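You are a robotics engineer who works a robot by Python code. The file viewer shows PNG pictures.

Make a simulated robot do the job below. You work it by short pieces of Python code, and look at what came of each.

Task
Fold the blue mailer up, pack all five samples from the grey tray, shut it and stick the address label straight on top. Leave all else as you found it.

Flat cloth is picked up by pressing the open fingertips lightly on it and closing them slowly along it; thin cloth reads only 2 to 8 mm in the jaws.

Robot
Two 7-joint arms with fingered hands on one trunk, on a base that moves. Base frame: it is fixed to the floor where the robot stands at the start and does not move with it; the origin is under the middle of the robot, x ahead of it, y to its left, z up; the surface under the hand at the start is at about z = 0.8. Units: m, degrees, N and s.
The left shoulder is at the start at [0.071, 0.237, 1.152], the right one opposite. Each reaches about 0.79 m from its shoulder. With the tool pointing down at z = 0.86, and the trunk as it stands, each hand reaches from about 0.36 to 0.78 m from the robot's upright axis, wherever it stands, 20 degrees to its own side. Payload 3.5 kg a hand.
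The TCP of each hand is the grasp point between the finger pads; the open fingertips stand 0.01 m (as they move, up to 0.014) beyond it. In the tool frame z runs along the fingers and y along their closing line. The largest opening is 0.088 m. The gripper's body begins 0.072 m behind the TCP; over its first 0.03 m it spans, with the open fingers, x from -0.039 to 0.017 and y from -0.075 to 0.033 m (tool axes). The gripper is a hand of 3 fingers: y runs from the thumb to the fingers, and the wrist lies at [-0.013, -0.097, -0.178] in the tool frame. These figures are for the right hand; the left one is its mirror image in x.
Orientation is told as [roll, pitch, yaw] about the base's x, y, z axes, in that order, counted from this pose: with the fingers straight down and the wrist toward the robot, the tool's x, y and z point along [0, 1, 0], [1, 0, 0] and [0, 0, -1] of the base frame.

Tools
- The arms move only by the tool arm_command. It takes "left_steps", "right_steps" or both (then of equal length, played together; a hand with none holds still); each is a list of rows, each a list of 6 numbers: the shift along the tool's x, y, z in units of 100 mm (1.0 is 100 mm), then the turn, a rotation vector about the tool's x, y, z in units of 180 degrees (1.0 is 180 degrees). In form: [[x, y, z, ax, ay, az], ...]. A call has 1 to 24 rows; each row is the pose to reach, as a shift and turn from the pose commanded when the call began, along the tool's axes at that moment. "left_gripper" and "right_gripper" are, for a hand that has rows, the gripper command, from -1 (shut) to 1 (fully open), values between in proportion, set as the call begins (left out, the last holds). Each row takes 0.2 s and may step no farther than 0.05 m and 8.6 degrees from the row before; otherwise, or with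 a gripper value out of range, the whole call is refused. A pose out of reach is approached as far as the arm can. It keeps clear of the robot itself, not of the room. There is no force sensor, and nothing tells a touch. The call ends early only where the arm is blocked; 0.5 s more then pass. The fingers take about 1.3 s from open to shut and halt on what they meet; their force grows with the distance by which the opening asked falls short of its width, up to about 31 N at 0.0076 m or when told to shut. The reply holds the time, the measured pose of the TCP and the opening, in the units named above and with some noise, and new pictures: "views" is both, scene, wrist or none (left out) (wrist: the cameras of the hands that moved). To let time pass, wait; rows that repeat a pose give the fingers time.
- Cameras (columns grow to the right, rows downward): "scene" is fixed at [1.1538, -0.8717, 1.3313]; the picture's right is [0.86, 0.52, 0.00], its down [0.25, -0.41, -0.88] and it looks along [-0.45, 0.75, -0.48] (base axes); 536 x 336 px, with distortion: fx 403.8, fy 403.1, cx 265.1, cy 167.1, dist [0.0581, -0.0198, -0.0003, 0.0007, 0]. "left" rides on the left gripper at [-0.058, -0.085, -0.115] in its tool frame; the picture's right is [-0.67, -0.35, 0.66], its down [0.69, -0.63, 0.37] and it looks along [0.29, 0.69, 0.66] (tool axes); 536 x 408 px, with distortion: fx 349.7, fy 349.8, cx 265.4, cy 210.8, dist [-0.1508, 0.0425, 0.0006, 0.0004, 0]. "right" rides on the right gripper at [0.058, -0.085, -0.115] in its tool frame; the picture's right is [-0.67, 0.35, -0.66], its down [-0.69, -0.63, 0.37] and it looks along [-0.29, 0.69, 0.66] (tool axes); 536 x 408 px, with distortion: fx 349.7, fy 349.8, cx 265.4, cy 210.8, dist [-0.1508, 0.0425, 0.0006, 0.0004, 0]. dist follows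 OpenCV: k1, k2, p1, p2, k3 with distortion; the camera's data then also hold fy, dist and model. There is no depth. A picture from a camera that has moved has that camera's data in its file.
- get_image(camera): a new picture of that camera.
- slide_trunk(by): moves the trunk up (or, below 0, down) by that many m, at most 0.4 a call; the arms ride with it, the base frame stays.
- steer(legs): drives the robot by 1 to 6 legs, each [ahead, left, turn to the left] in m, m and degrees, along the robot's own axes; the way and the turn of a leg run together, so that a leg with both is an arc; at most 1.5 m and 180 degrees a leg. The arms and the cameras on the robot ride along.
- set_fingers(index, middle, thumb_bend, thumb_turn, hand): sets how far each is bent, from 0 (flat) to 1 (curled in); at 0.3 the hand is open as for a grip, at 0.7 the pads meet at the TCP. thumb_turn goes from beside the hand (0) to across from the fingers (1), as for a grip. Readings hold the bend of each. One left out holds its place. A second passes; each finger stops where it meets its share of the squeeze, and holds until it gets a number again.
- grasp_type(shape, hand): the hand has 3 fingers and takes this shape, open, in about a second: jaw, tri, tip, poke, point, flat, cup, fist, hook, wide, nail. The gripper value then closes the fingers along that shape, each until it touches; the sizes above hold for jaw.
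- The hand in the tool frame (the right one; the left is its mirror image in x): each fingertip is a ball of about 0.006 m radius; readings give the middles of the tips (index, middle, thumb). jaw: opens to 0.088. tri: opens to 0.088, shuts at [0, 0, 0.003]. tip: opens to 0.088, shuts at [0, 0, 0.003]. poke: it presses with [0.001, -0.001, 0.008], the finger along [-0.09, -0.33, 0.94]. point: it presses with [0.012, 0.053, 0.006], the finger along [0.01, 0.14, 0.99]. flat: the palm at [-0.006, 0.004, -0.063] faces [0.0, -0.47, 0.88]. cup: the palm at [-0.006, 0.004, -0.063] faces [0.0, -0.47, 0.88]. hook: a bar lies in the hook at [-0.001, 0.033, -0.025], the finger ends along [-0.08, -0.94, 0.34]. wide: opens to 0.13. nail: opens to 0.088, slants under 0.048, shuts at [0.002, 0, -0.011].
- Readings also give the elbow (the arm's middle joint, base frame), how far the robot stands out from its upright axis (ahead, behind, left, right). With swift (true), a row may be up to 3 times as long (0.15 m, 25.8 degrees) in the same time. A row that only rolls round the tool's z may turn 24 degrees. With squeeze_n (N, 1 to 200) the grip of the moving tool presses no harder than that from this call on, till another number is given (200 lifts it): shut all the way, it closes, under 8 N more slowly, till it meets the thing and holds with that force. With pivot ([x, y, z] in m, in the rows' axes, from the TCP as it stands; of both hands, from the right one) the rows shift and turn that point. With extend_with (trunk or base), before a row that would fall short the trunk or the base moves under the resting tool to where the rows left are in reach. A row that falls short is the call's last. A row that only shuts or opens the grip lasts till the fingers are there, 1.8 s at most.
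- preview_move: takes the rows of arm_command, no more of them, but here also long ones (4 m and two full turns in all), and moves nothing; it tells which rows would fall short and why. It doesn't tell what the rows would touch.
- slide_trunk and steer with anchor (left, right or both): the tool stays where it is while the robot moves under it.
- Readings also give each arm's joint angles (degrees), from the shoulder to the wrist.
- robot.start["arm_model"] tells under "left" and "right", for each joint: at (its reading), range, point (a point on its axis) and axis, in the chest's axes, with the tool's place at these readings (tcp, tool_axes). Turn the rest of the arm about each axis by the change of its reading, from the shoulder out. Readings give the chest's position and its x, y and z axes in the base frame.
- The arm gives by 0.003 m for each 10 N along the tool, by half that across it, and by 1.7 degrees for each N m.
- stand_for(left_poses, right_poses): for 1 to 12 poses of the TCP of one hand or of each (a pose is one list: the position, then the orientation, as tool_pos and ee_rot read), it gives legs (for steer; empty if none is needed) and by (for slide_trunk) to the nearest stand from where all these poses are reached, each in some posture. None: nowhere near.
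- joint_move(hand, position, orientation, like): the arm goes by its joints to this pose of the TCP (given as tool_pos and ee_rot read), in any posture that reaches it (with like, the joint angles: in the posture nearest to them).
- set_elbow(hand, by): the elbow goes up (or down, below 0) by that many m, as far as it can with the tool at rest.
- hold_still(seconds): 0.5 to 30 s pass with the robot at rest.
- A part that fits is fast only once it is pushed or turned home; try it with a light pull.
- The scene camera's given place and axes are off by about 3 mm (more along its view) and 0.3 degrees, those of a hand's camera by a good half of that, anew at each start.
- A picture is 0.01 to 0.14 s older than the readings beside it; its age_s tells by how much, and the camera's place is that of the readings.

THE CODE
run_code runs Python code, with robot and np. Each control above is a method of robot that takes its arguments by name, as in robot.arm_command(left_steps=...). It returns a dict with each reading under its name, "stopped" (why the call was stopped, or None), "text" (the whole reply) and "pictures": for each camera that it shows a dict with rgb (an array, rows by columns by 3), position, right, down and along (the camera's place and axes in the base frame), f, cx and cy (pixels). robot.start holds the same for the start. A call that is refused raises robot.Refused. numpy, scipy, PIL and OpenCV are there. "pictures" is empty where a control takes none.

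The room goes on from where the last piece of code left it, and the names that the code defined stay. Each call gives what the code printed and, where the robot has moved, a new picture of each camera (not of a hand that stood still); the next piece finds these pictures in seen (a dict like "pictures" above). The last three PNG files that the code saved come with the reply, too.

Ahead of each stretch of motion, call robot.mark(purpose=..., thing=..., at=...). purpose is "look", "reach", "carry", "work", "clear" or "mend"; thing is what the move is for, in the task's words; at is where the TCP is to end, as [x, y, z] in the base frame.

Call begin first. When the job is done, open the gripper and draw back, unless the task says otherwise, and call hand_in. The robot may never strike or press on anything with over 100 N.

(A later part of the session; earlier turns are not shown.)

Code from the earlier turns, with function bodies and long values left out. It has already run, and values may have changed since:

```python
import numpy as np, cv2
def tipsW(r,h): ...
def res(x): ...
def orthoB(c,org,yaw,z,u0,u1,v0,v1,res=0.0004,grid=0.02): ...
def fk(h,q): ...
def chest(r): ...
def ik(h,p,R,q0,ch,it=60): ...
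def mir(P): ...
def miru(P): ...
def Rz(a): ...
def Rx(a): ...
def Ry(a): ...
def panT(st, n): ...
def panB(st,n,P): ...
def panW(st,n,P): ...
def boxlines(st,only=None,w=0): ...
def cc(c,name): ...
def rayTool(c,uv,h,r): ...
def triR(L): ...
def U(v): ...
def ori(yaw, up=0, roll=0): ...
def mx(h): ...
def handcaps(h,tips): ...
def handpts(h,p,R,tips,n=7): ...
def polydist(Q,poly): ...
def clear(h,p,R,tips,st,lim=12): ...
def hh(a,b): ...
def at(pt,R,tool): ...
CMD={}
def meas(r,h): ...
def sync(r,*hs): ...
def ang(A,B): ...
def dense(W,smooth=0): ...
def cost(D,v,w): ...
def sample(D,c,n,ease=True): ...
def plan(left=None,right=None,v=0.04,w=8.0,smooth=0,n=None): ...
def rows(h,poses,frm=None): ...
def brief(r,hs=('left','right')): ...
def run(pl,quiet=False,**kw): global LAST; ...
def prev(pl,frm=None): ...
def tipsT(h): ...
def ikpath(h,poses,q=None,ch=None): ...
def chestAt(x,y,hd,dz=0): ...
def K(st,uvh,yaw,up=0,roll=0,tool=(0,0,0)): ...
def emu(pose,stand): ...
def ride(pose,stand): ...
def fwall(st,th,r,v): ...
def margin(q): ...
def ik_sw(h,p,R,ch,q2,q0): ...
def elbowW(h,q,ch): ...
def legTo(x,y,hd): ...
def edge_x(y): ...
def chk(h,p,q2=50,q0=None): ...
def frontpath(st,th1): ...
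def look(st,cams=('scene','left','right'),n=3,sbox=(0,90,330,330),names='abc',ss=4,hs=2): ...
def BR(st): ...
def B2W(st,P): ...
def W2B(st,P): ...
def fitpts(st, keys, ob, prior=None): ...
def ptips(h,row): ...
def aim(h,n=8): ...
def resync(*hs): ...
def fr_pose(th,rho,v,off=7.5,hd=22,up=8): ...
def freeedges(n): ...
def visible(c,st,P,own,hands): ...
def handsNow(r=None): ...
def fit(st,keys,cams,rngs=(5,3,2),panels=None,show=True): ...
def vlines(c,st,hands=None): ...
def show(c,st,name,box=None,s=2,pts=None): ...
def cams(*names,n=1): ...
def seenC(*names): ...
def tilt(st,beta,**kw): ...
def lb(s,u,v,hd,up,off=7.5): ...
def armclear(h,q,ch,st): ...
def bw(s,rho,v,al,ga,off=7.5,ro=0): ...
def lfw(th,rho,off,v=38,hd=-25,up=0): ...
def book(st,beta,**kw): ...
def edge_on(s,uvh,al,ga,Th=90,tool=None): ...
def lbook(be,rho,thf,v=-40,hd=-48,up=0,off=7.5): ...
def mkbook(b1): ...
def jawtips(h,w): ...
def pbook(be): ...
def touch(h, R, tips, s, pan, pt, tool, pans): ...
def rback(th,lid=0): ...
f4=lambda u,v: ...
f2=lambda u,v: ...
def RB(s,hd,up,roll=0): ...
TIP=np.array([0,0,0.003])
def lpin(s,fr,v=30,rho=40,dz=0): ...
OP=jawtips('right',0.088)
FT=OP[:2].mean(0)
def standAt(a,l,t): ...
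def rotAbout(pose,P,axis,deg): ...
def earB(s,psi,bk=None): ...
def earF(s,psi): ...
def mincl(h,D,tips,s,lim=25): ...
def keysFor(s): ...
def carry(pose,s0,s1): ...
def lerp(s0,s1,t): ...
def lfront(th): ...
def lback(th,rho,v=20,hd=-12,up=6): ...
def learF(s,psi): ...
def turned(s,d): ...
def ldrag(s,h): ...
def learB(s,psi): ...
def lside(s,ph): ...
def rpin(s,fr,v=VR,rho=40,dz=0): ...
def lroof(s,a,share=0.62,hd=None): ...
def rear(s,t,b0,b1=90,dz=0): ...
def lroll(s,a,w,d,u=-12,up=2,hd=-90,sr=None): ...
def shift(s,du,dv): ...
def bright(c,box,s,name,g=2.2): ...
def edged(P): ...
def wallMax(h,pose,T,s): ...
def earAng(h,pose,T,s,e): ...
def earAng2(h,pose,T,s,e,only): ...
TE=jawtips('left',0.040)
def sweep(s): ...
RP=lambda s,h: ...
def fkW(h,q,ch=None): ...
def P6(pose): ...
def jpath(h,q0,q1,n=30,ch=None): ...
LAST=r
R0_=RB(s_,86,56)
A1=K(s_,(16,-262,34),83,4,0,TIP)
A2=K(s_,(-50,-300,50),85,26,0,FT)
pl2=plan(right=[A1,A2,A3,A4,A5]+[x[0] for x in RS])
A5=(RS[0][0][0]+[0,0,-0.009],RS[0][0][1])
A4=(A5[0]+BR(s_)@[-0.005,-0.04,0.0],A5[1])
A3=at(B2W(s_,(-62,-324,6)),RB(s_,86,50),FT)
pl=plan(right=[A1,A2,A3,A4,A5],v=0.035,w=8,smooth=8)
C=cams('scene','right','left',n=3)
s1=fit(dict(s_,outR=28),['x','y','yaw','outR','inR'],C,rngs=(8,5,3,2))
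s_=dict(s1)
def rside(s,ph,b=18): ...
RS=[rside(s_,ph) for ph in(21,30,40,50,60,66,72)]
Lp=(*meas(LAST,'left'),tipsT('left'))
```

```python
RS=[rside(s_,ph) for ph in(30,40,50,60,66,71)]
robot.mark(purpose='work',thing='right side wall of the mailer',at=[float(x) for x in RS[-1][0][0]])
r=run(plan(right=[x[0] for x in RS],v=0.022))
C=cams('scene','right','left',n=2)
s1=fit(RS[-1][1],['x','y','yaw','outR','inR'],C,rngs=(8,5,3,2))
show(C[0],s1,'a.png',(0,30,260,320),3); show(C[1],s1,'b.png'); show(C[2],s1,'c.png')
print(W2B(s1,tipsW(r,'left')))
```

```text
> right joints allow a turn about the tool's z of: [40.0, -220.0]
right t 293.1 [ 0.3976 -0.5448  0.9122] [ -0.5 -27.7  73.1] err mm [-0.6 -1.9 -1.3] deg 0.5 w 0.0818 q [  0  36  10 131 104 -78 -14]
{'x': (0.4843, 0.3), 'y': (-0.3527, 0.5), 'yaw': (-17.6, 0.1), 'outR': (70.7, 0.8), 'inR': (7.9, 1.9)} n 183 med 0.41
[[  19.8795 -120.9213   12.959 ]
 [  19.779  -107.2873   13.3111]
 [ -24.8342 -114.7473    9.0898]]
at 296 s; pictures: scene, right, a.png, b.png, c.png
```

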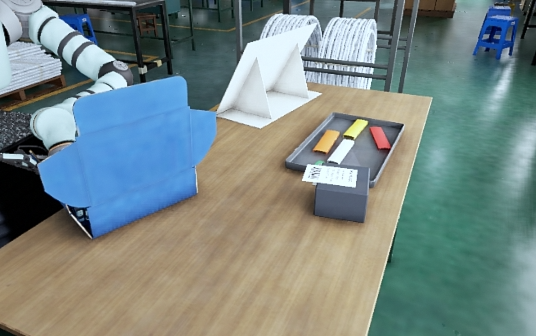

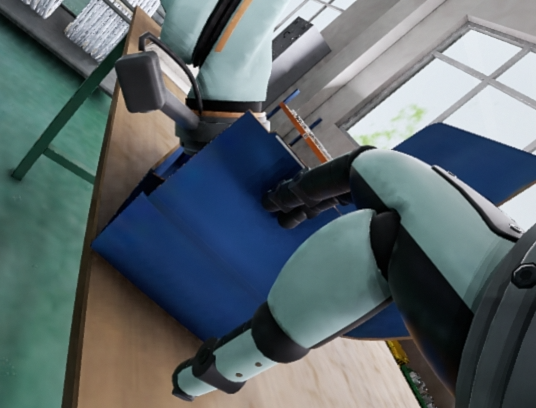

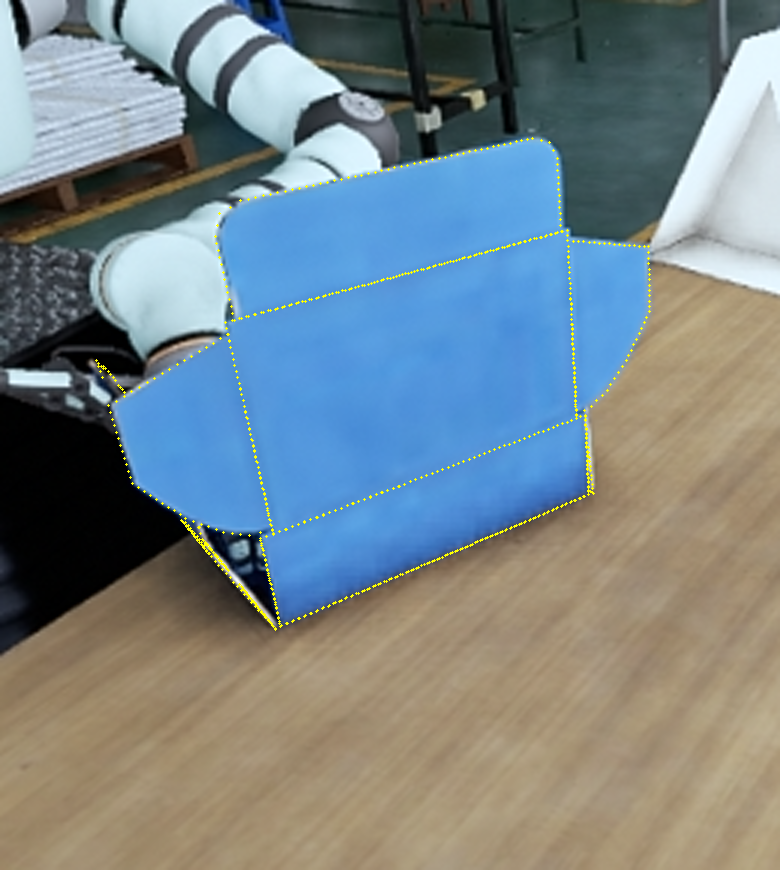

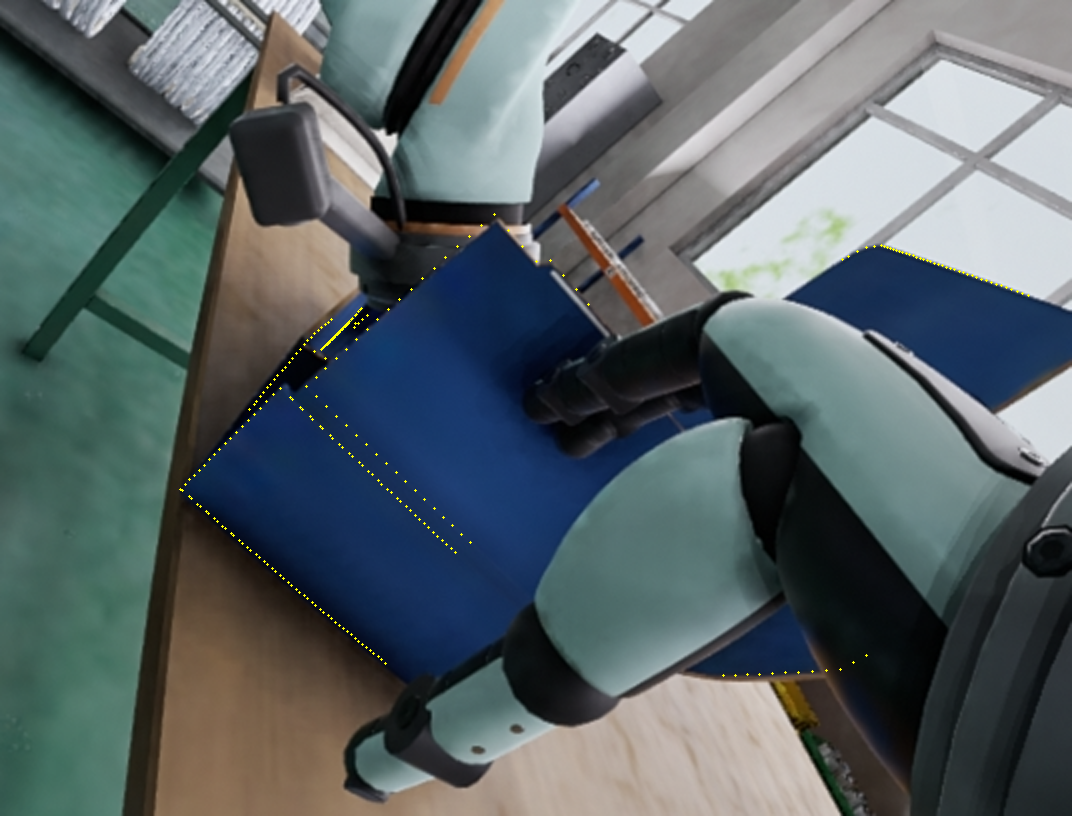

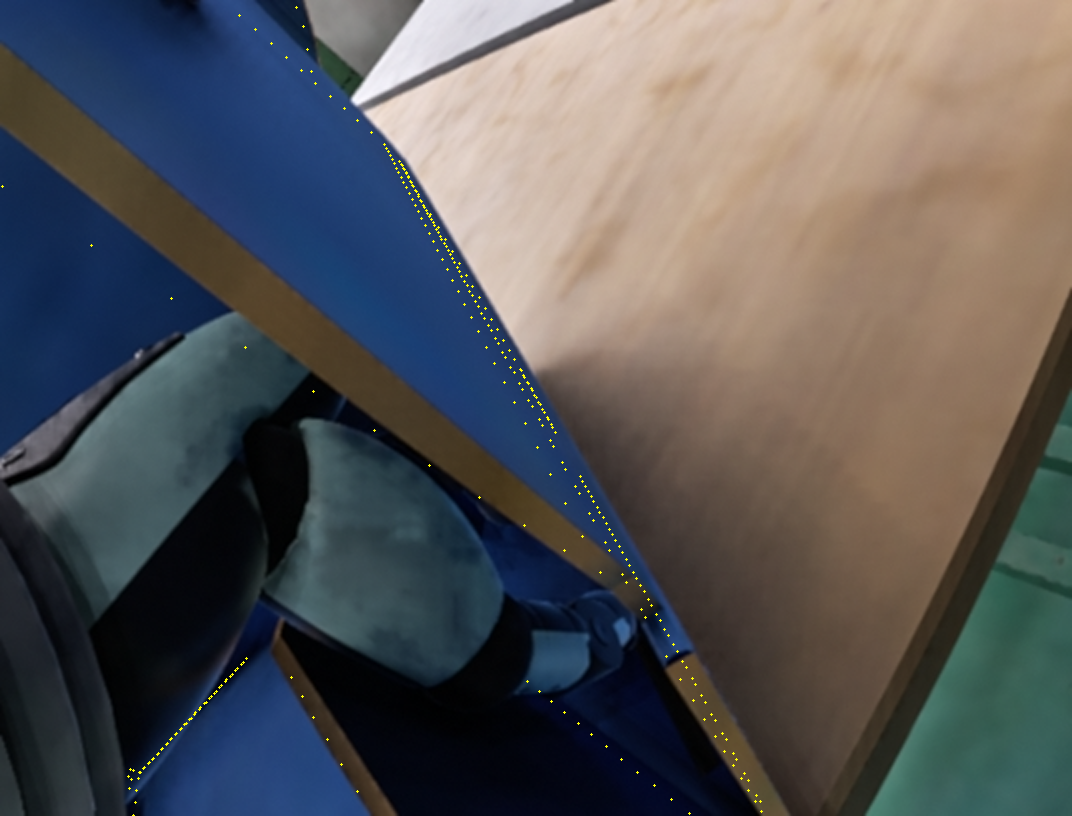

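```python
s_=dict(s1,strR=9,inR=8)
E50=rside(s_,50,9); s50=dict(E50[1],eFR=82,eBR=82)
WL=[K(s_,a,hd,up,ro,TE[2]) for a,hd,up,ro in[((-31,-121,13),-2,8,-2),((-31,-140,38),-3,6,-2),((-32,-145,66),-3,6,-3),((-42,-132,102),-3,4,-3),((-85,-60,118),-3,-2,0)]]
for p_ in WL: print(earAng2('left',p_,TE,s50,'eFR','t')[0],earAng2('left',p_,TE,s50,'eBR','im')[0],{k:x for k,x in clear('left',*p_,TE,s50,20).items() if k not in('eFR','eBR')},hh(('left',*p_,TE),('right',*E50[0],OP)))
print(prev(plan(left=WL)))
```

```text
106.0 111.0 {'base': (4.7, 't2'), 'outR': (3.5, 't2'), 'table': (7.7, 't2')} (53, 'cam', 'i3')
82.0 86.0 {'outR': (3.7, 'i3'), 'strR': (18.1, 'i2')} (50, 'cam', 'i2')
74.0 82.0 {'outR': (18.0, 'i3'), 'strR': (18.3, 'i3'), 'inR': (19.8, 'i3')} (51, 't1', 'i3')
0.0 60.0 {} (72, 't2', 'i3')
0.0 60.0 {} (137, 'i2', 'm3')
every row is in reach
left fingertips at the last pose, as now bent (base frame): [[0.432, -0.407, 0.918], [0.437, -0.394, 0.918], [0.392, -0.387, 0.921]]
at 298 s; pictures: scene
```

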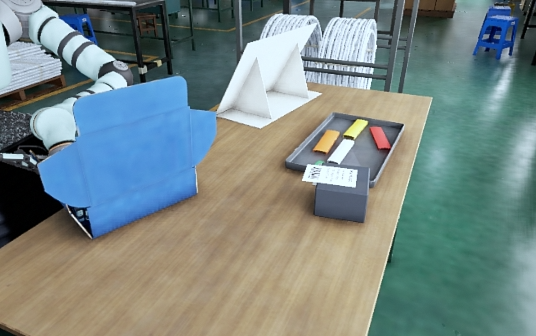

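```python
robot.mark(purpose='work',thing='right side wall of the mailer',at=[float(x) for x in E50[0][0]])
r=run(plan(right=[rside(s_,61,14)[0],E50[0]],v=0.025),quiet=True)
Lpre=K(s_,(-86,25,104),-2,-8,0,TIP)
robot.mark(purpose='clear',thing='right ears of the mailer',at=[float(x) for x in Lpre[0]])
pl=plan(left=WL[1:]+[Lpre],v=0.042,smooth=6); pl['left']=[WL[1]]+[p_ for p_ in pl['left'] if W2B(s_,p_[0])[2]>52]
print(np.array([W2B(s_,p_[0]) for p_ in pl['left']]).round())
r=run(pl)
C=cams('scene','right','left',n=3)
g=dict(s50,outR=46,strR=4,inR=4)
s1=fit(shift(g,0,8),['x','y','yaw','outR','inR','eFR','eBR','front','back'],C,rngs=(12,8,5,3,2))
show(C[0],s1,'a.png',(0,30,260,320),3); show(C[1],s1,'b.png'); show(C[2],s1,'c.png')
```

```text
[[  -4. -141.   44.]
 [  -5. -145.   65.]
 [ -15. -134.  102.]
 [ -34. -102.  113.]
 [ -54.  -67.  119.]
 [ -68.  -30.  115.]
 [ -80.    8.  110.]
 [ -86.   25.  107.]]
  > left joints allow a turn about the tool's z of: [120.0, -100.0]
left t 302.5 [ 0.4108 -0.3045  0.9078] [  0.2   7.9 -19.6] err mm [ 0.6 -1.5 -1. ] deg 0.2 w 0.0406 q [ 73  40 -63 112  81 -92  76]
{'x': (0.4859, 0.6), 'y': (-0.3465, 0.4), 'yaw': (-18.3, 0.1), 'outR': (47.9, 0.8), 'inR': (2.6, 1.8), 'eFR': (84.4, 0.5), 'eBR': (83.9, 0.6), 'front': (85.4, 0.5), 'back': (84.6, 0.2)} n 270 med 0.46
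at 306 s; pictures: scene, right, left, a.png, b.png, c.png
```

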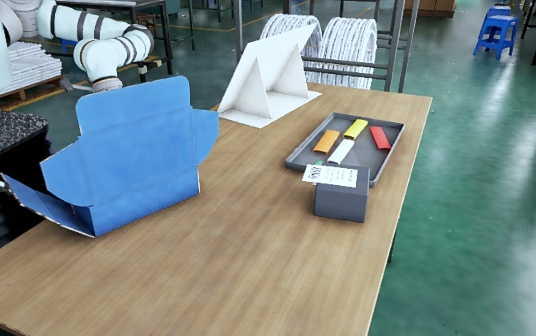

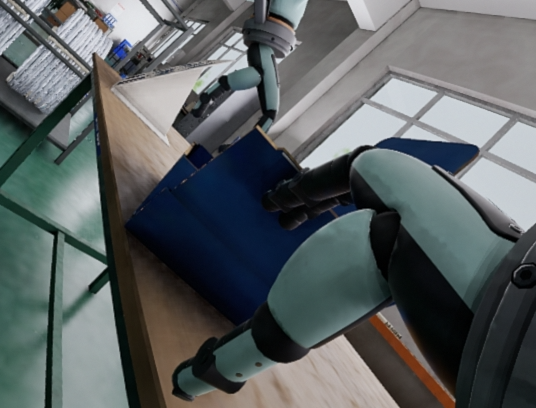

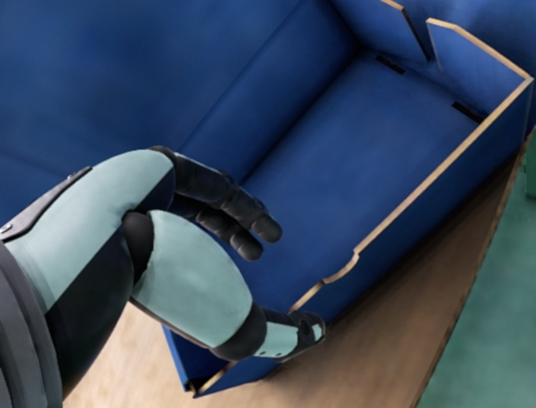

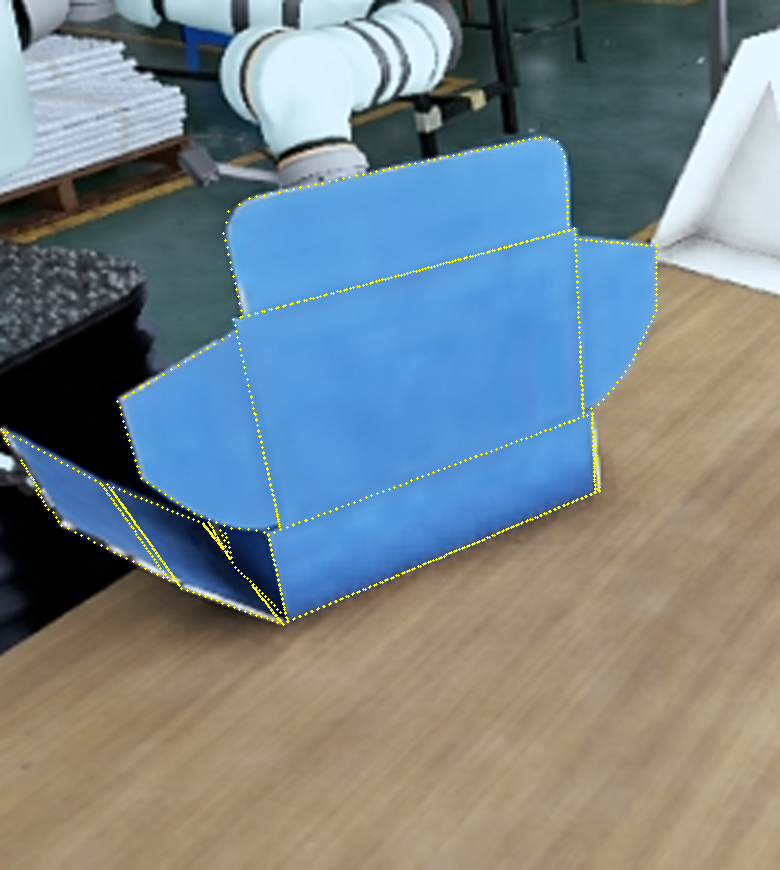

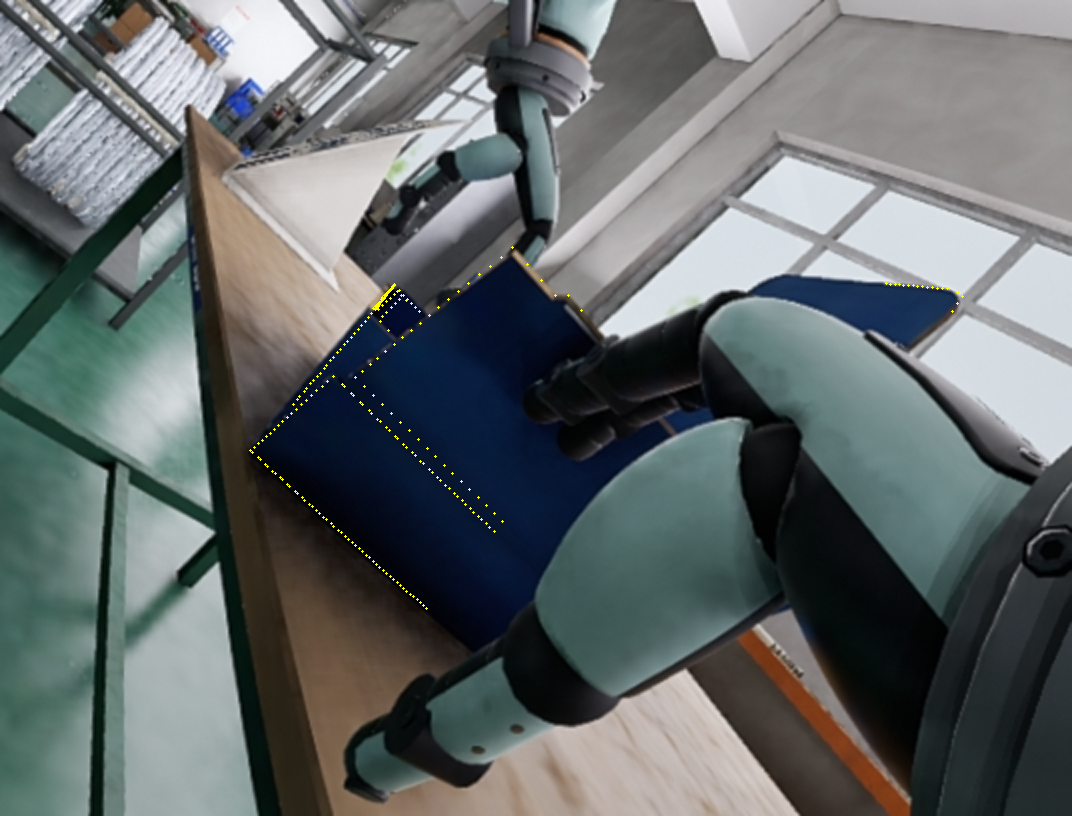

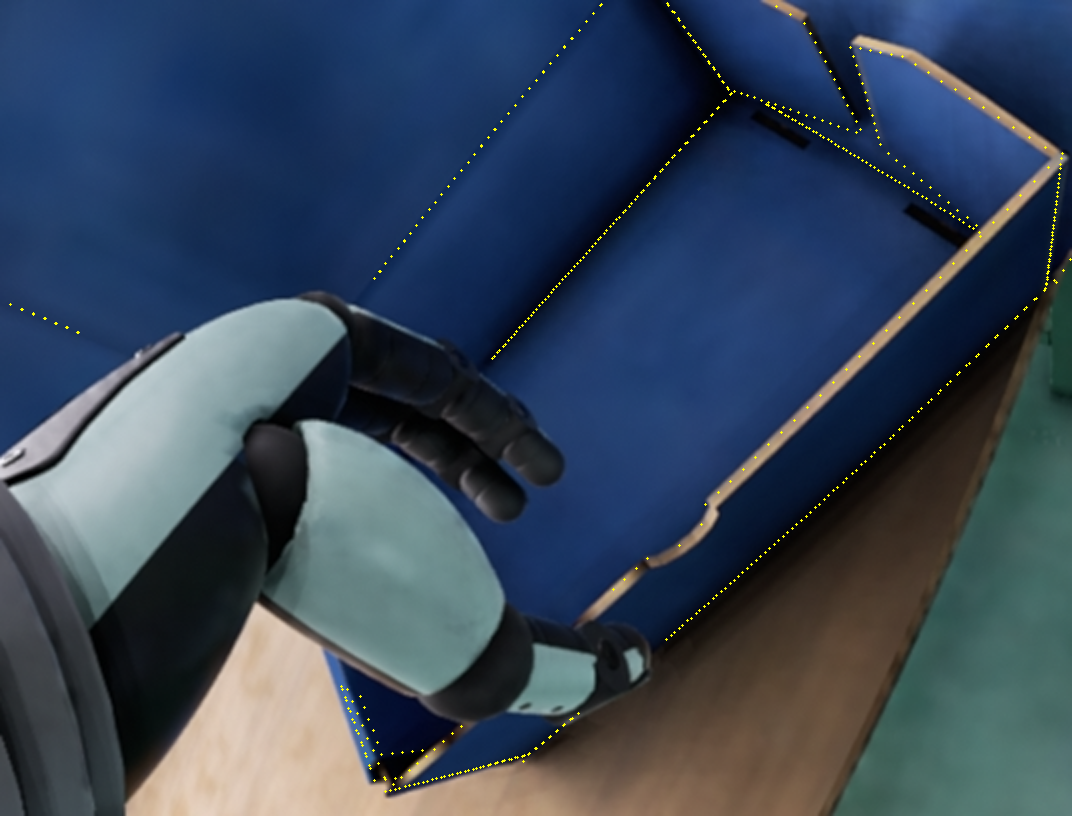

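```python
s_=dict(s1)
def lpin2(s,fr=86,v=32,rho=42,dz=0):
    s=dict(s,front=fr); p,R=at(panW(s,'front',(-79-rho,v,0)),RB(s,-2,-10),TIP); return p+[0,0,dz],R
P=lpin2(s_); print(clear('left',*P,jawtips('left',0.003),s_,12))
robot.mark(purpose='reach',thing='front wall of the mailer',at=[float(x) for x in P[0]])
pl=plan(left=[(P[0]+[0,0,0.035],P[1]),P],v=0.025,smooth=4); r=run(pl,left_gripper=2*0.026/0.088-1,quiet=True)
r=run({'left':[P]},left_gripper=-1,squeeze_n=200)
P2=lpin2(s_,dz=-0.006)
robot.mark(purpose='work',thing='front wall of the mailer',at=[float(x) for x in P2[0]])
r=run({'left':[P2]})
C=cams('scene','right','left',n=2)
s_=fit(s_,['x','y','yaw','outR','inR','front','back'],C,rngs=(5,3,2))
def rroof(s,a,share=0.62):
    I=lambda ys:float(np.interp(a,(0,45,60,90,120),ys))
    s=dict(s,outR=90.3,strR=a*share,inR=a*(1-share),eFR=90,eBR=90)
    R=RB(s,90,I((24,12,10,6,4)))
    p,w=touch('right',R,OP,s,'inR',(I((-22,-18,-16,-12,-8)),-I((264,264,262,260,259))),FT,('inR','strR','outR'))
    return p,s,w
def rroll(s,a,w,d,u=-6,up=2,hd=90,sr=None):
    sr=min(0.62*a,90) if sr is None else sr
    s=dict(s,outR=90.3,strR=sr,inR=a-sr,eFR=90,eBR=90); T=jawtips('right',w)
    return at(panW(s,'inR',(u,-209-d,-7.5)),RB(s,hd,up),T[:2].mean(0)),s,T
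SEQ=[rside(s_,ph,b) for ph,b in((58,14),(68,18),(78,19),(87,20))]+[rroof(s_,a) for a in(32,45,60,75,90,100)]
Lp=(*meas(LAST,'left'),tipsT('left'))
for p_,s,w in SEQ: print(s['outR'],round(s['strR']+s['inR']),W2B(s_,p_[0]+p_[1]@FT).round(),w,{k:x for k,x in clear('right',*p_,OP,s,20).items() if k!='inR'},hh(('left',*Lp),('right',*p_,OP)),clear('left',*Lp,s,500)['inR'])
print(prev(plan(right=[x[0] for x in SEQ])))
```

```text
{'front': (-2.4, 't2')}
  > left joints allow a turn about the tool's z of: [140.0, -70.0]
left t 309.8 [ 0.4201 -0.2913  0.8462] [  0.    9.9 -20.3] err mm [ 1.5 -0.7 -0.5] deg 0.1 w 0.0 q [ 66  38 -64 105  75 -85  68]
  > left joints allow a turn about the tool's z of: [140.0, -70.0]
left t 310.6 [ 0.4195 -0.2913  0.844 ] [  0.    9.6 -20.3] err mm [ 0.9 -0.7  3.3] deg 0.4 w 0.0 q [ 66  38 -64 105  74 -84  67]
{'x': (0.4863, 0.6), 'y': (-0.3452, 0.4), 'yaw': (-18.6, 0.2), 'outR': (47.2, 0.9), 'inR': (3.2, 2.0), 'front': (86.5, 0.5), 'back': (84.5, 0.2)} n 222 med 0.61
58 14 [ -29. -195.  118.] ('inR', 'm2') {} (180, 'cam', 'i3') (157.9, 'cam')
68 18 [ -24. -168.  130.] ('inR', 'm2') {} (159, 'cam', 'i2') (130.7, 'cam')
78 19 [ -21. -143.  135.] ('inR', 'm3') {} (141, 'cam', 'i2') (106.3, 'cam')
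87 20 [ -19. -120.  136.] ('inR', 'm3') {} (127, 'cam', 'i2') (86.4, 'cam')
90.3 32 [ -19. -100.  134.] ('inR', 'i3') {} (107, 'palm1', 'i3') (72.4, 'cam')
90.3 45 [-18. -88. 127.] ('inR', 'i3') {} (95, 'palm1', 'i3') (68.8, 'cam')
90.3 60 [-16. -79. 115.] ('inR', 'i3') {} (85, 'palm1', 'i3') (61.8, 'palm1')
90.3 75 [-14. -72. 102.] ('inR', 'i3') {} (78, 'palm1', 'i2') (53.9, 'palm1')
90.3 90 [-12. -68.  88.] ('inR', 'i3') {} (75, 'palm1', 'i2') (54.3, 'i1')
90.3 100 [-11. -68.  78.] ('inR', 'm3') {} (76, 'palm1', 'i2') (55.8, 'i1')
every row is in reach
right fingertips at the last pose, as now bent (base frame): [[0.447, -0.405, 0.881], [0.46, -0.409, 0.88], [0.42, -0.5, 0.872]]
at 314 s; pictures: scene, left
```

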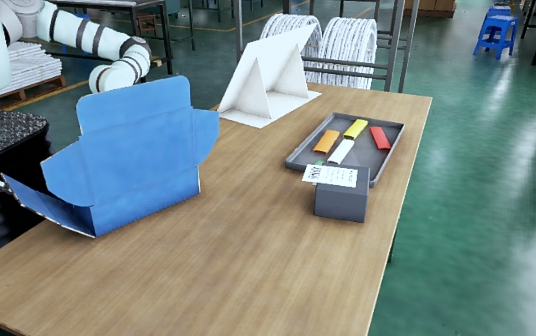

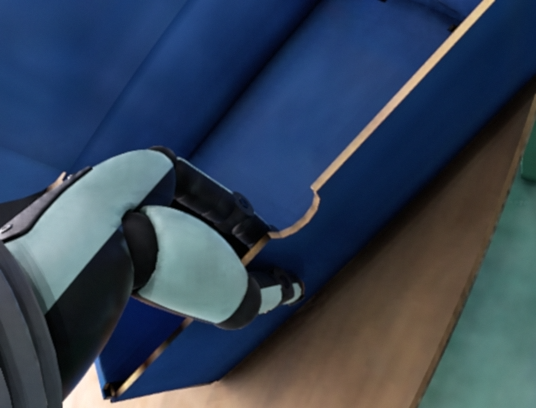

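```python
P3=(CMD['left'][0]+[0,0,-0.002],CMD['left'][1])
pl=plan(right=[x[0] for x in SEQ],v=0.016,smooth=3); pl['left']=[P3]*len(pl['right'])
robot.mark(purpose='work',thing='right side wall of the mailer',at=[float(x) for x in SEQ[-1][0][0]])
r=run(pl)
C=cams('scene','right','left',n=2)
s1=fit(SEQ[-1][1],['x','y','yaw','outR','strR','inR','front','back'],C,rngs=(8,5,3,2))
show(C[0],s1,'a.png',(0,30,260,320),3); show(C[1],s1,'b.png'); show(C[2],s1,'c.png')
```

```text
> left joints allow a turn about the tool's z of: [140.0, -70.0]
  > right joints allow a turn about the tool's z of: [100.0, -260.0]
right t 318.1 [ 0.4363 -0.4542  0.8775] [-0.3 -5.8 71.5] err mm [-0.4 -1.4 -0.7] deg 0.6 w 0.0818 q [ 28  38 -18 121  83 -92  18]
left t 318.1 [ 0.42   -0.2916  0.8436] [  0.    9.6 -20.3] err mm [ 1.4 -1.   4.9] deg 0.4 w 0.0 q [ 66  38 -64 105  74 -84  67]
{'x': (0.486, 0.4), 'y': (-0.3464, 0.4), 'yaw': (-17.7, 0.1), 'outR': (90.9, 0.6), 'strR': (65.9, 8.9), 'inR': (29.6, 9.2), 'front': (88.5, 0.5), 'back': (84.9, 0.2)} n 213 med 0.49
at 319 s; pictures: scene, right, a.png, b.png, c.png
```

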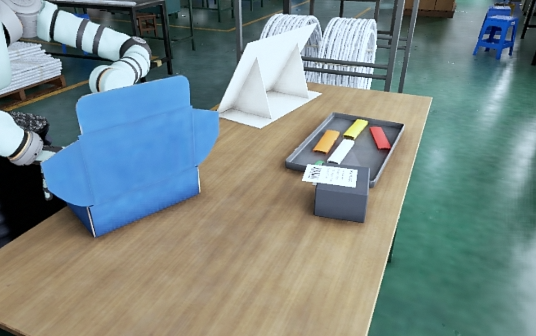

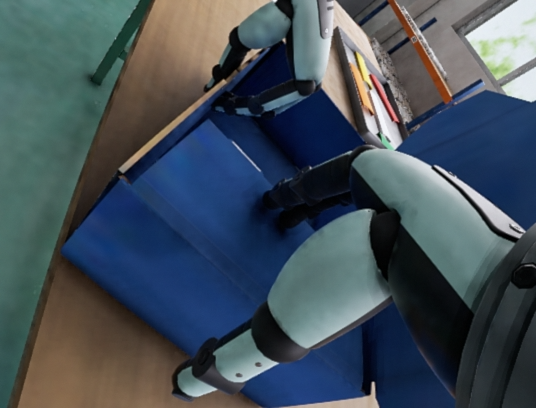

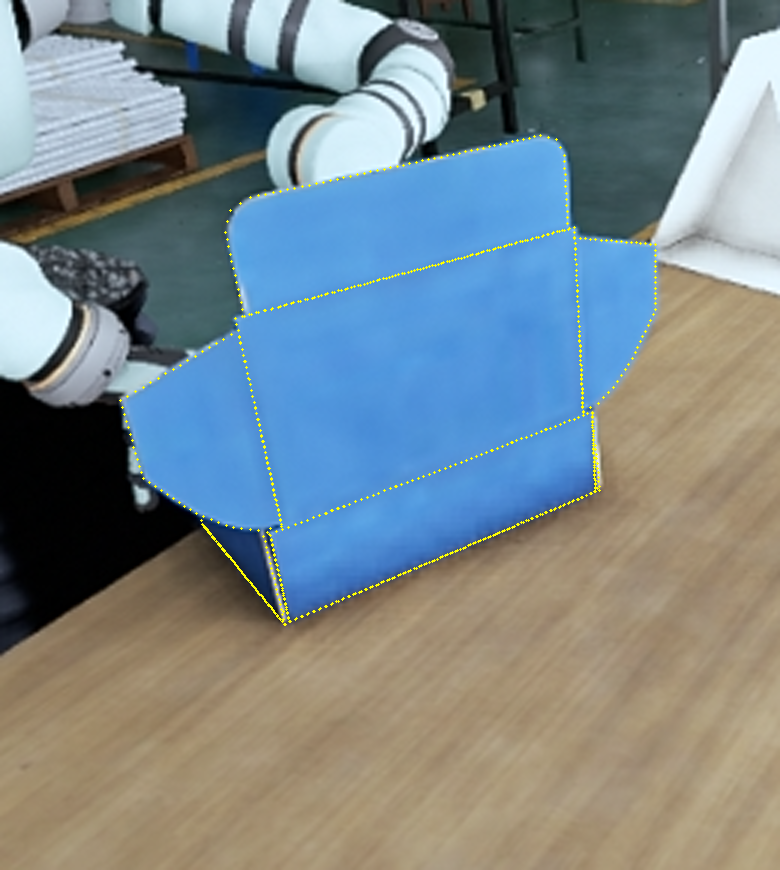

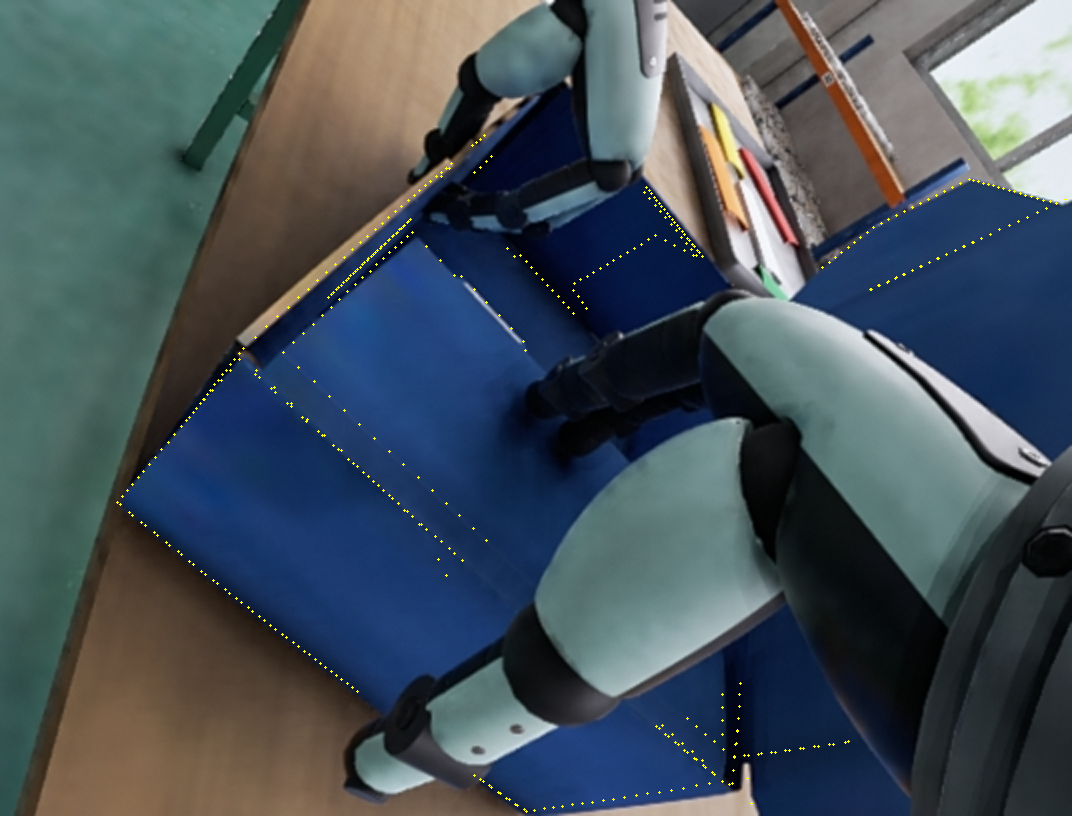

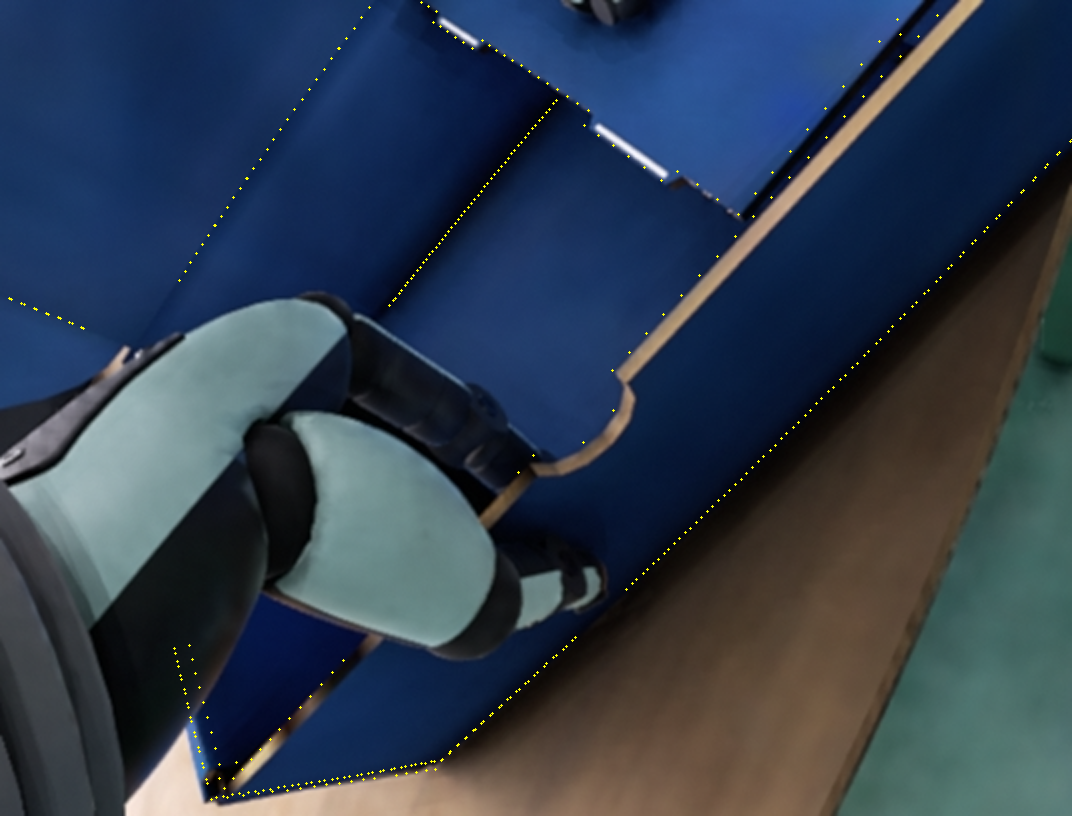

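```python
s_=dict(s1)
ST=[rroll(s_,112,0.056,50),rroll(s_,132,0.040,46),rroll(s_,152,0.026,43),rroll(s_,170,0.013,42,sr=76)]
for p_,s,T in ST: print(round(s['strR']+s['inR']),W2B(s_,p_[0]).round(),W2B(s_,p_[0]+T@p_[1].T)[[0,2]].round().tolist(),clear('right',*p_,T,s,10),'tab',panB(s,'inR',(-40,-287,0)).round(1))
print(W2B(s_,tipsW(LAST,'right')).round())
```

```text
112 [  -8. -104.   69.] [[-13.0, -69.0, 67.0], [-8.0, -138.0, 64.0]] {'eFR': (8.2, 't2'), 'outR': (3.8, 't2'), 'strR': (4.6, 't2'), 'inR': (-0.0, 'i3')} tab [-40.  -46.4  49.3]
132 [  -8. -105.   54.] [[-13.0, -79.0, 52.0], [-8.0, -132.0, 50.0]] {'eFR': (1.8, 't2'), 'outR': (-1.5, 't2'), 'strR': (-0.1, 't2'), 'inR': (-0.0, 'i3')} tab [-40.  -60.5  25. ]
152 [  -8. -111.   44.] [[-13.0, -91.0, 42.0], [-8.0, -130.0, 41.0]] {'eBR': (10.0, 't2'), 'eFR': (0.1, 't2'), 'outR': (-3.1, 't2'), 'strR': (-2.7, 't1'), 'inR': (0.0, 'm3')} tab [-40.  -81.8   7.4]
170 [  -8. -116.   41.] [[-13.0, -104.0, 38.0], [-8.0, -130.0, 37.0]] {'eBR': (9.5, 't2'), 'eFR': (-0.5, 't2'), 'outR': (-3.8, 't2'), 'strR': (-1.6, 't1'), 'inR': (-0.0, 'i3')} tab [ -40.  -105.2    1.3]
[[ -19.  -69.   79.]
 [  -5.  -65.   79.]
 [ -15. -168.   70.]]
at 319 s; pictures: none, as the robot has not moved
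```

```python
ST=[(rroll(s_,112,0.060,50),0.060),(rroll(s_,132,0.044,46),0.044),(rroll(s_,152,0.031,43),0.031)]
robot.mark(purpose='work',thing='right inner wall of the mailer',at=[float(x) for x in ST[-1][0][0][0]])
for (p_,s,T),w in ST:
    r=run(plan(right=[p_],n=3),right_gripper=2*w/0.088-1,squeeze_n=200); print(W2B(s_,tipsW(r,'right')).round().tolist())
C=cams('scene','right','left',n=2)
s1=fit(ST[-1][0][1],['x','y','yaw','outR','strR','inR','front','back'],C,rngs=(8,5,3,2))
show(C[1],s1,'b.png'); bright(C[2],(180,0,536,200),3,'c.png')
```

```text
> right joints allow a turn about the tool's z of: [110.0, -260.0]
right t 320.0 [ 0.4453 -0.4452  0.8695] [-0.2 -2.7 72.2] err mm [-0.9 -0.7 -0.9] deg 0.7 w 0.0427 q [ 31  37 -21 117  84 -94  19]
[[-14.0, -79.0, 65.0], [1.0, -76.0, 66.0], [-9.0, -131.0, 63.0]]
  > right joints allow a turn about the tool's z of: [100.0, -250.0]
right t 321.3 [ 0.4455 -0.4453  0.8555] [-0.6 -2.6 72.2] err mm [-0.2  0.8 -0.4] deg 0.9 w 0.0464 q [ 30  36 -21 116  81 -92  16]
[[-13.0, -76.0, 52.0], [1.0, -75.0, 52.0], [-8.0, -133.0, 50.0]]
  > right joints allow a turn about the tool's z of: [100.0, -250.0]
right t 322.4 [ 0.4437 -0.4513  0.8463] [-0.3 -2.5 72.1] err mm [-0.2  0.4  0.4] deg 0.6 w 0.0334 q [ 28  36 -21 116  81 -91  14]
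[[-13.0, -90.0, 43.0], [1.0, -89.0, 43.0], [-8.0, -133.0, 41.0]]
{'x': (0.4849, 0.4), 'y': (-0.3461, 0.5), 'yaw': (-17.7, 0.2), 'outR': (88.1, 0.9), 'strR': (90.1, 9.1), 'inR': (61.2, 8.6), 'front': (88.8, 0.4), 'back': (86.2, 0.2)} n 197 med 0.43
at 323 s; pictures: scene, right, b.png, c.png
```

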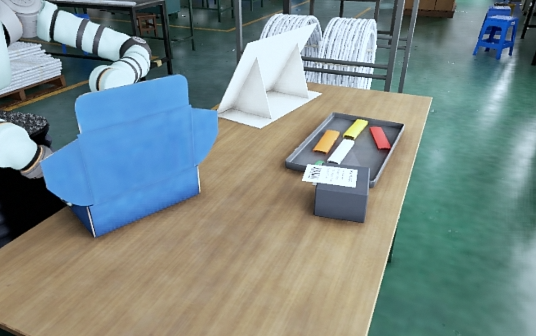

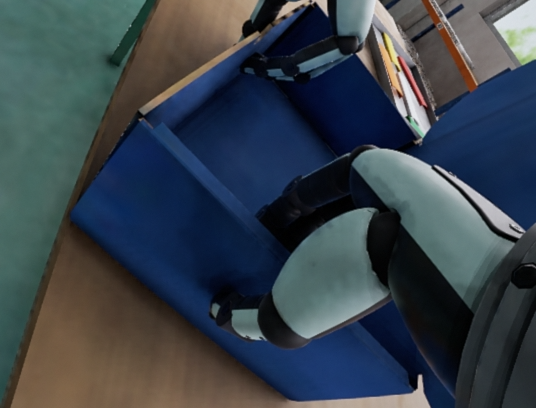

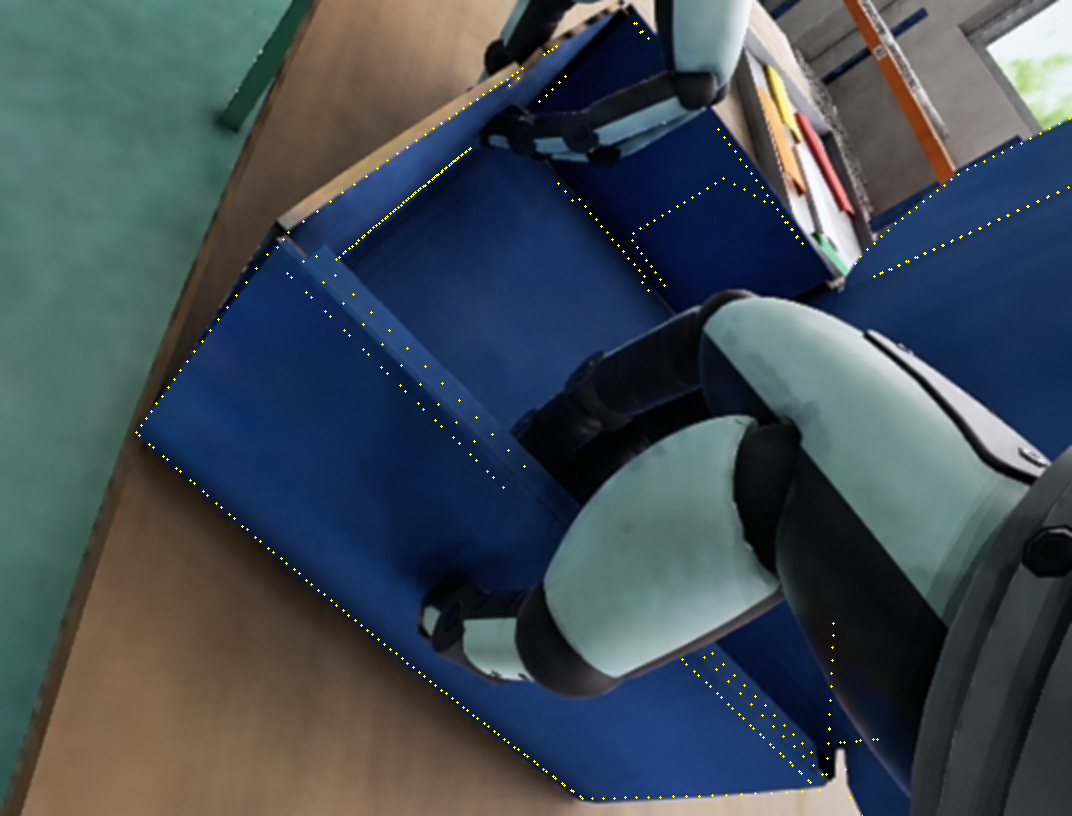

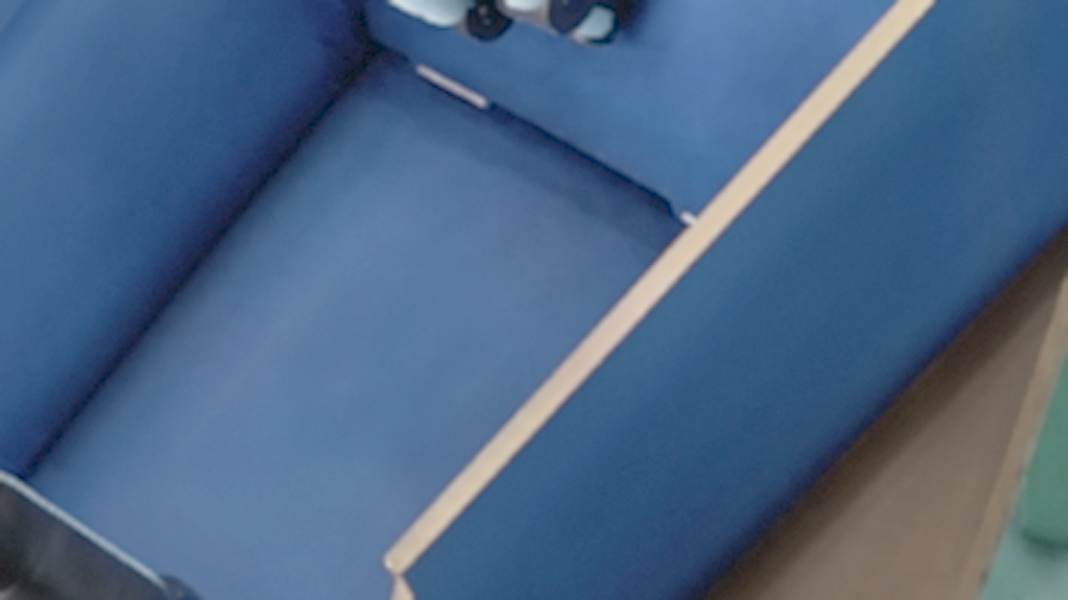

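```python
s_=dict(s1)
Pp=K(s_,(-8,-121.5,42),90,1,0)
robot.mark(purpose='work',thing='right inner wall of the mailer',at=[float(x) for x in Pp[0]])
r=run(plan(right=[Pp],n=3),right_gripper=-1,squeeze_n=200); print(W2B(s_,tipsW(r,'right')).round().tolist())
if r['right_grip_width']>0.012:
    r=run({'right':[Pp]},right_gripper=-1); print(W2B(s_,tipsW(r,'right')).round().tolist())
C=cams('scene','right','left',n=3)
bright(C[1],(0,0,536,408),2,'b.png'); bright(C[2],(260,0,460,110),5,'c.png')
```

```text
> right joints allow a turn about the tool's z of: [100.0, -250.0]
right t 324.2 [ 0.4407 -0.4567  0.8436] [-0.1 -1.7 72. ] err mm [ 0.3  2.7 -0.2] deg 0.8 w 0.0192 q [ 27  37 -20 117  81 -92  15]
[[-13.0, -104.0, 39.0], [0.0, -102.0, 39.0], [-8.0, -131.0, 40.0]]
  > right joints allow a turn about the tool's z of: [100.0, -250.0]
right t 324.9 [ 0.4408 -0.4568  0.8436] [-0.2 -1.7 72. ] err mm [ 0.4  2.6 -0.2] deg 0.8 w 0.019 q [ 27  37 -20 117  81 -92  15]
[[-13.0, -104.0, 39.0], [1.0, -104.0, 39.0], [-9.0, -129.0, 41.0]]
at 325 s; pictures: scene, right, b.png, c.png
```

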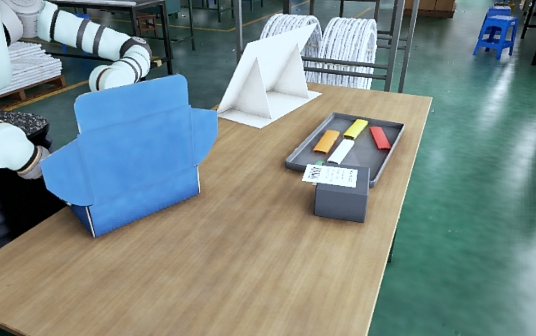

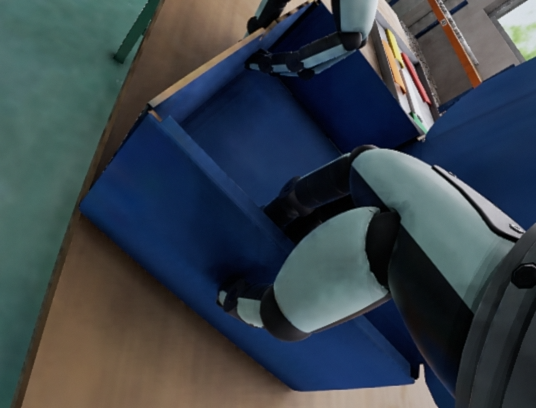

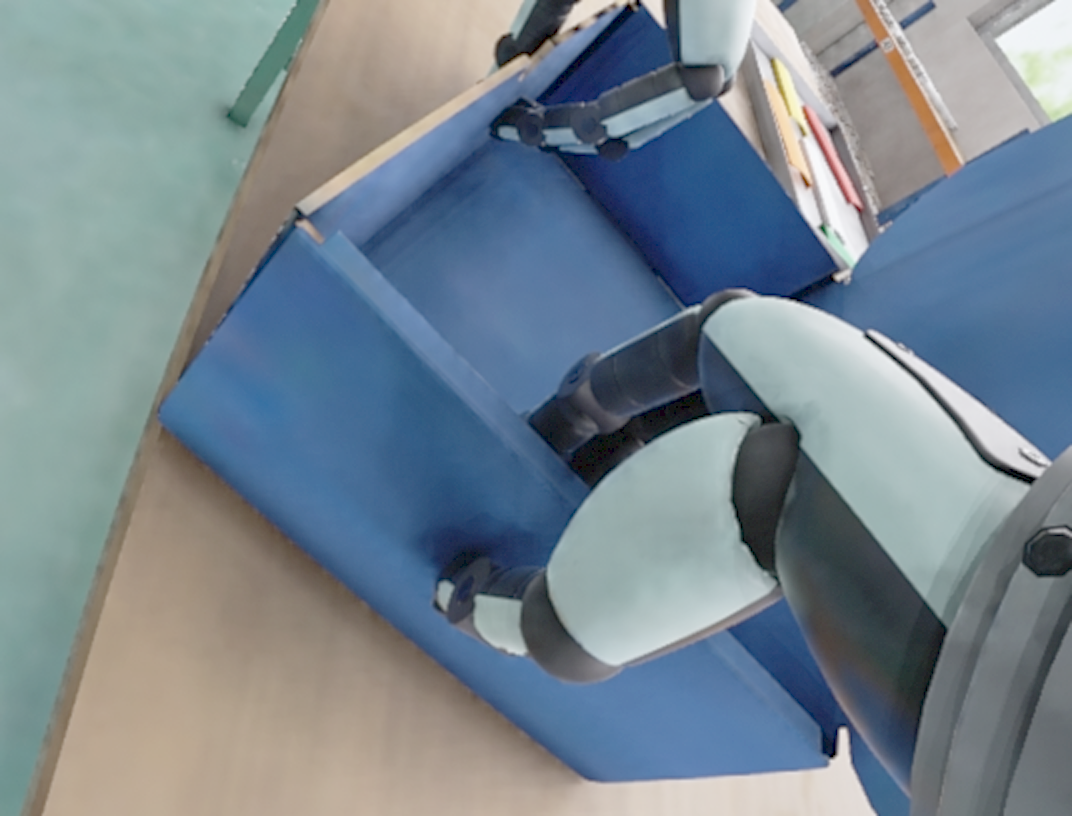

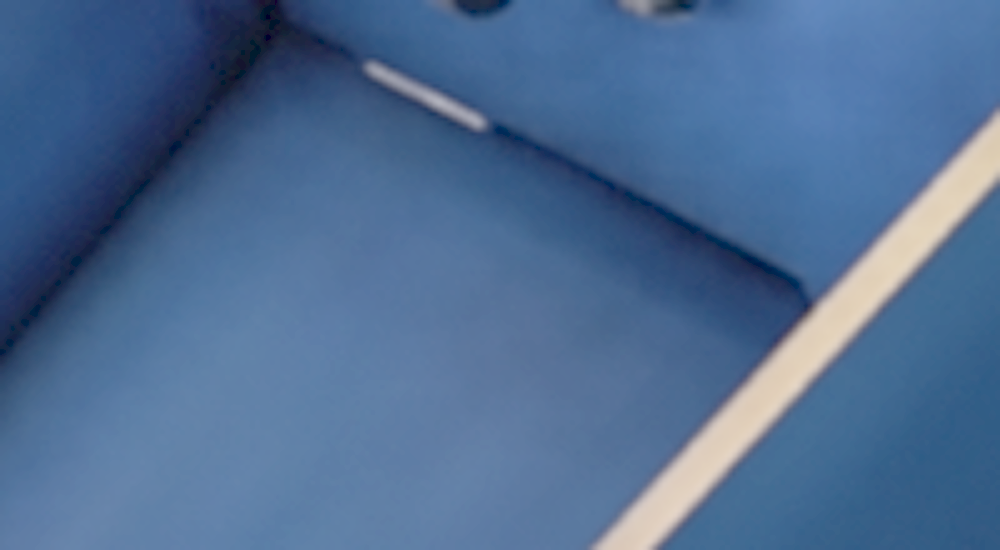

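```python
th=tipsW(LAST,'right')[2]; ax=BR(s_)[:,0]
cand=[rotAbout(CMD['right'],th,ax,d) for d in(7,-7)]; Pq=max(cand,key=lambda c:c[1][2,1]); Pq=(Pq[0]+[0,0,0.001],Pq[1])
robot.mark(purpose='work',thing='right inner wall of the mailer',at=[float(x) for x in Pq[0]])
pl=plan(right=[Pq],n=3); pl['right']+=[Pq]*3
r=run(pl,right_gripper=-1); print(W2B(s_,tipsW(r,'right')).round().tolist())
C=cams('scene','right','left',n=3)
bright(C[1],(0,0,536,408),2,'b.png'); bright(C[2],(260,0,460,110),5,'c.png')
```

```text
> right joints allow a turn about the tool's z of: [90.0, -250.0]
right t 326.7 [ 0.4394 -0.4597  0.8462] [-0.5 -8.1 72.3] err mm [-0.9 -0.1  0.5] deg 0.5 w 0.0116 q [ 22  36 -16 118  80 -85   7]
[[-14.0, -114.0, 44.0], [1.0, -113.0, 45.0], [-9.0, -131.0, 43.0]]
at 327 s; pictures: scene, right, b.png, c.png
```

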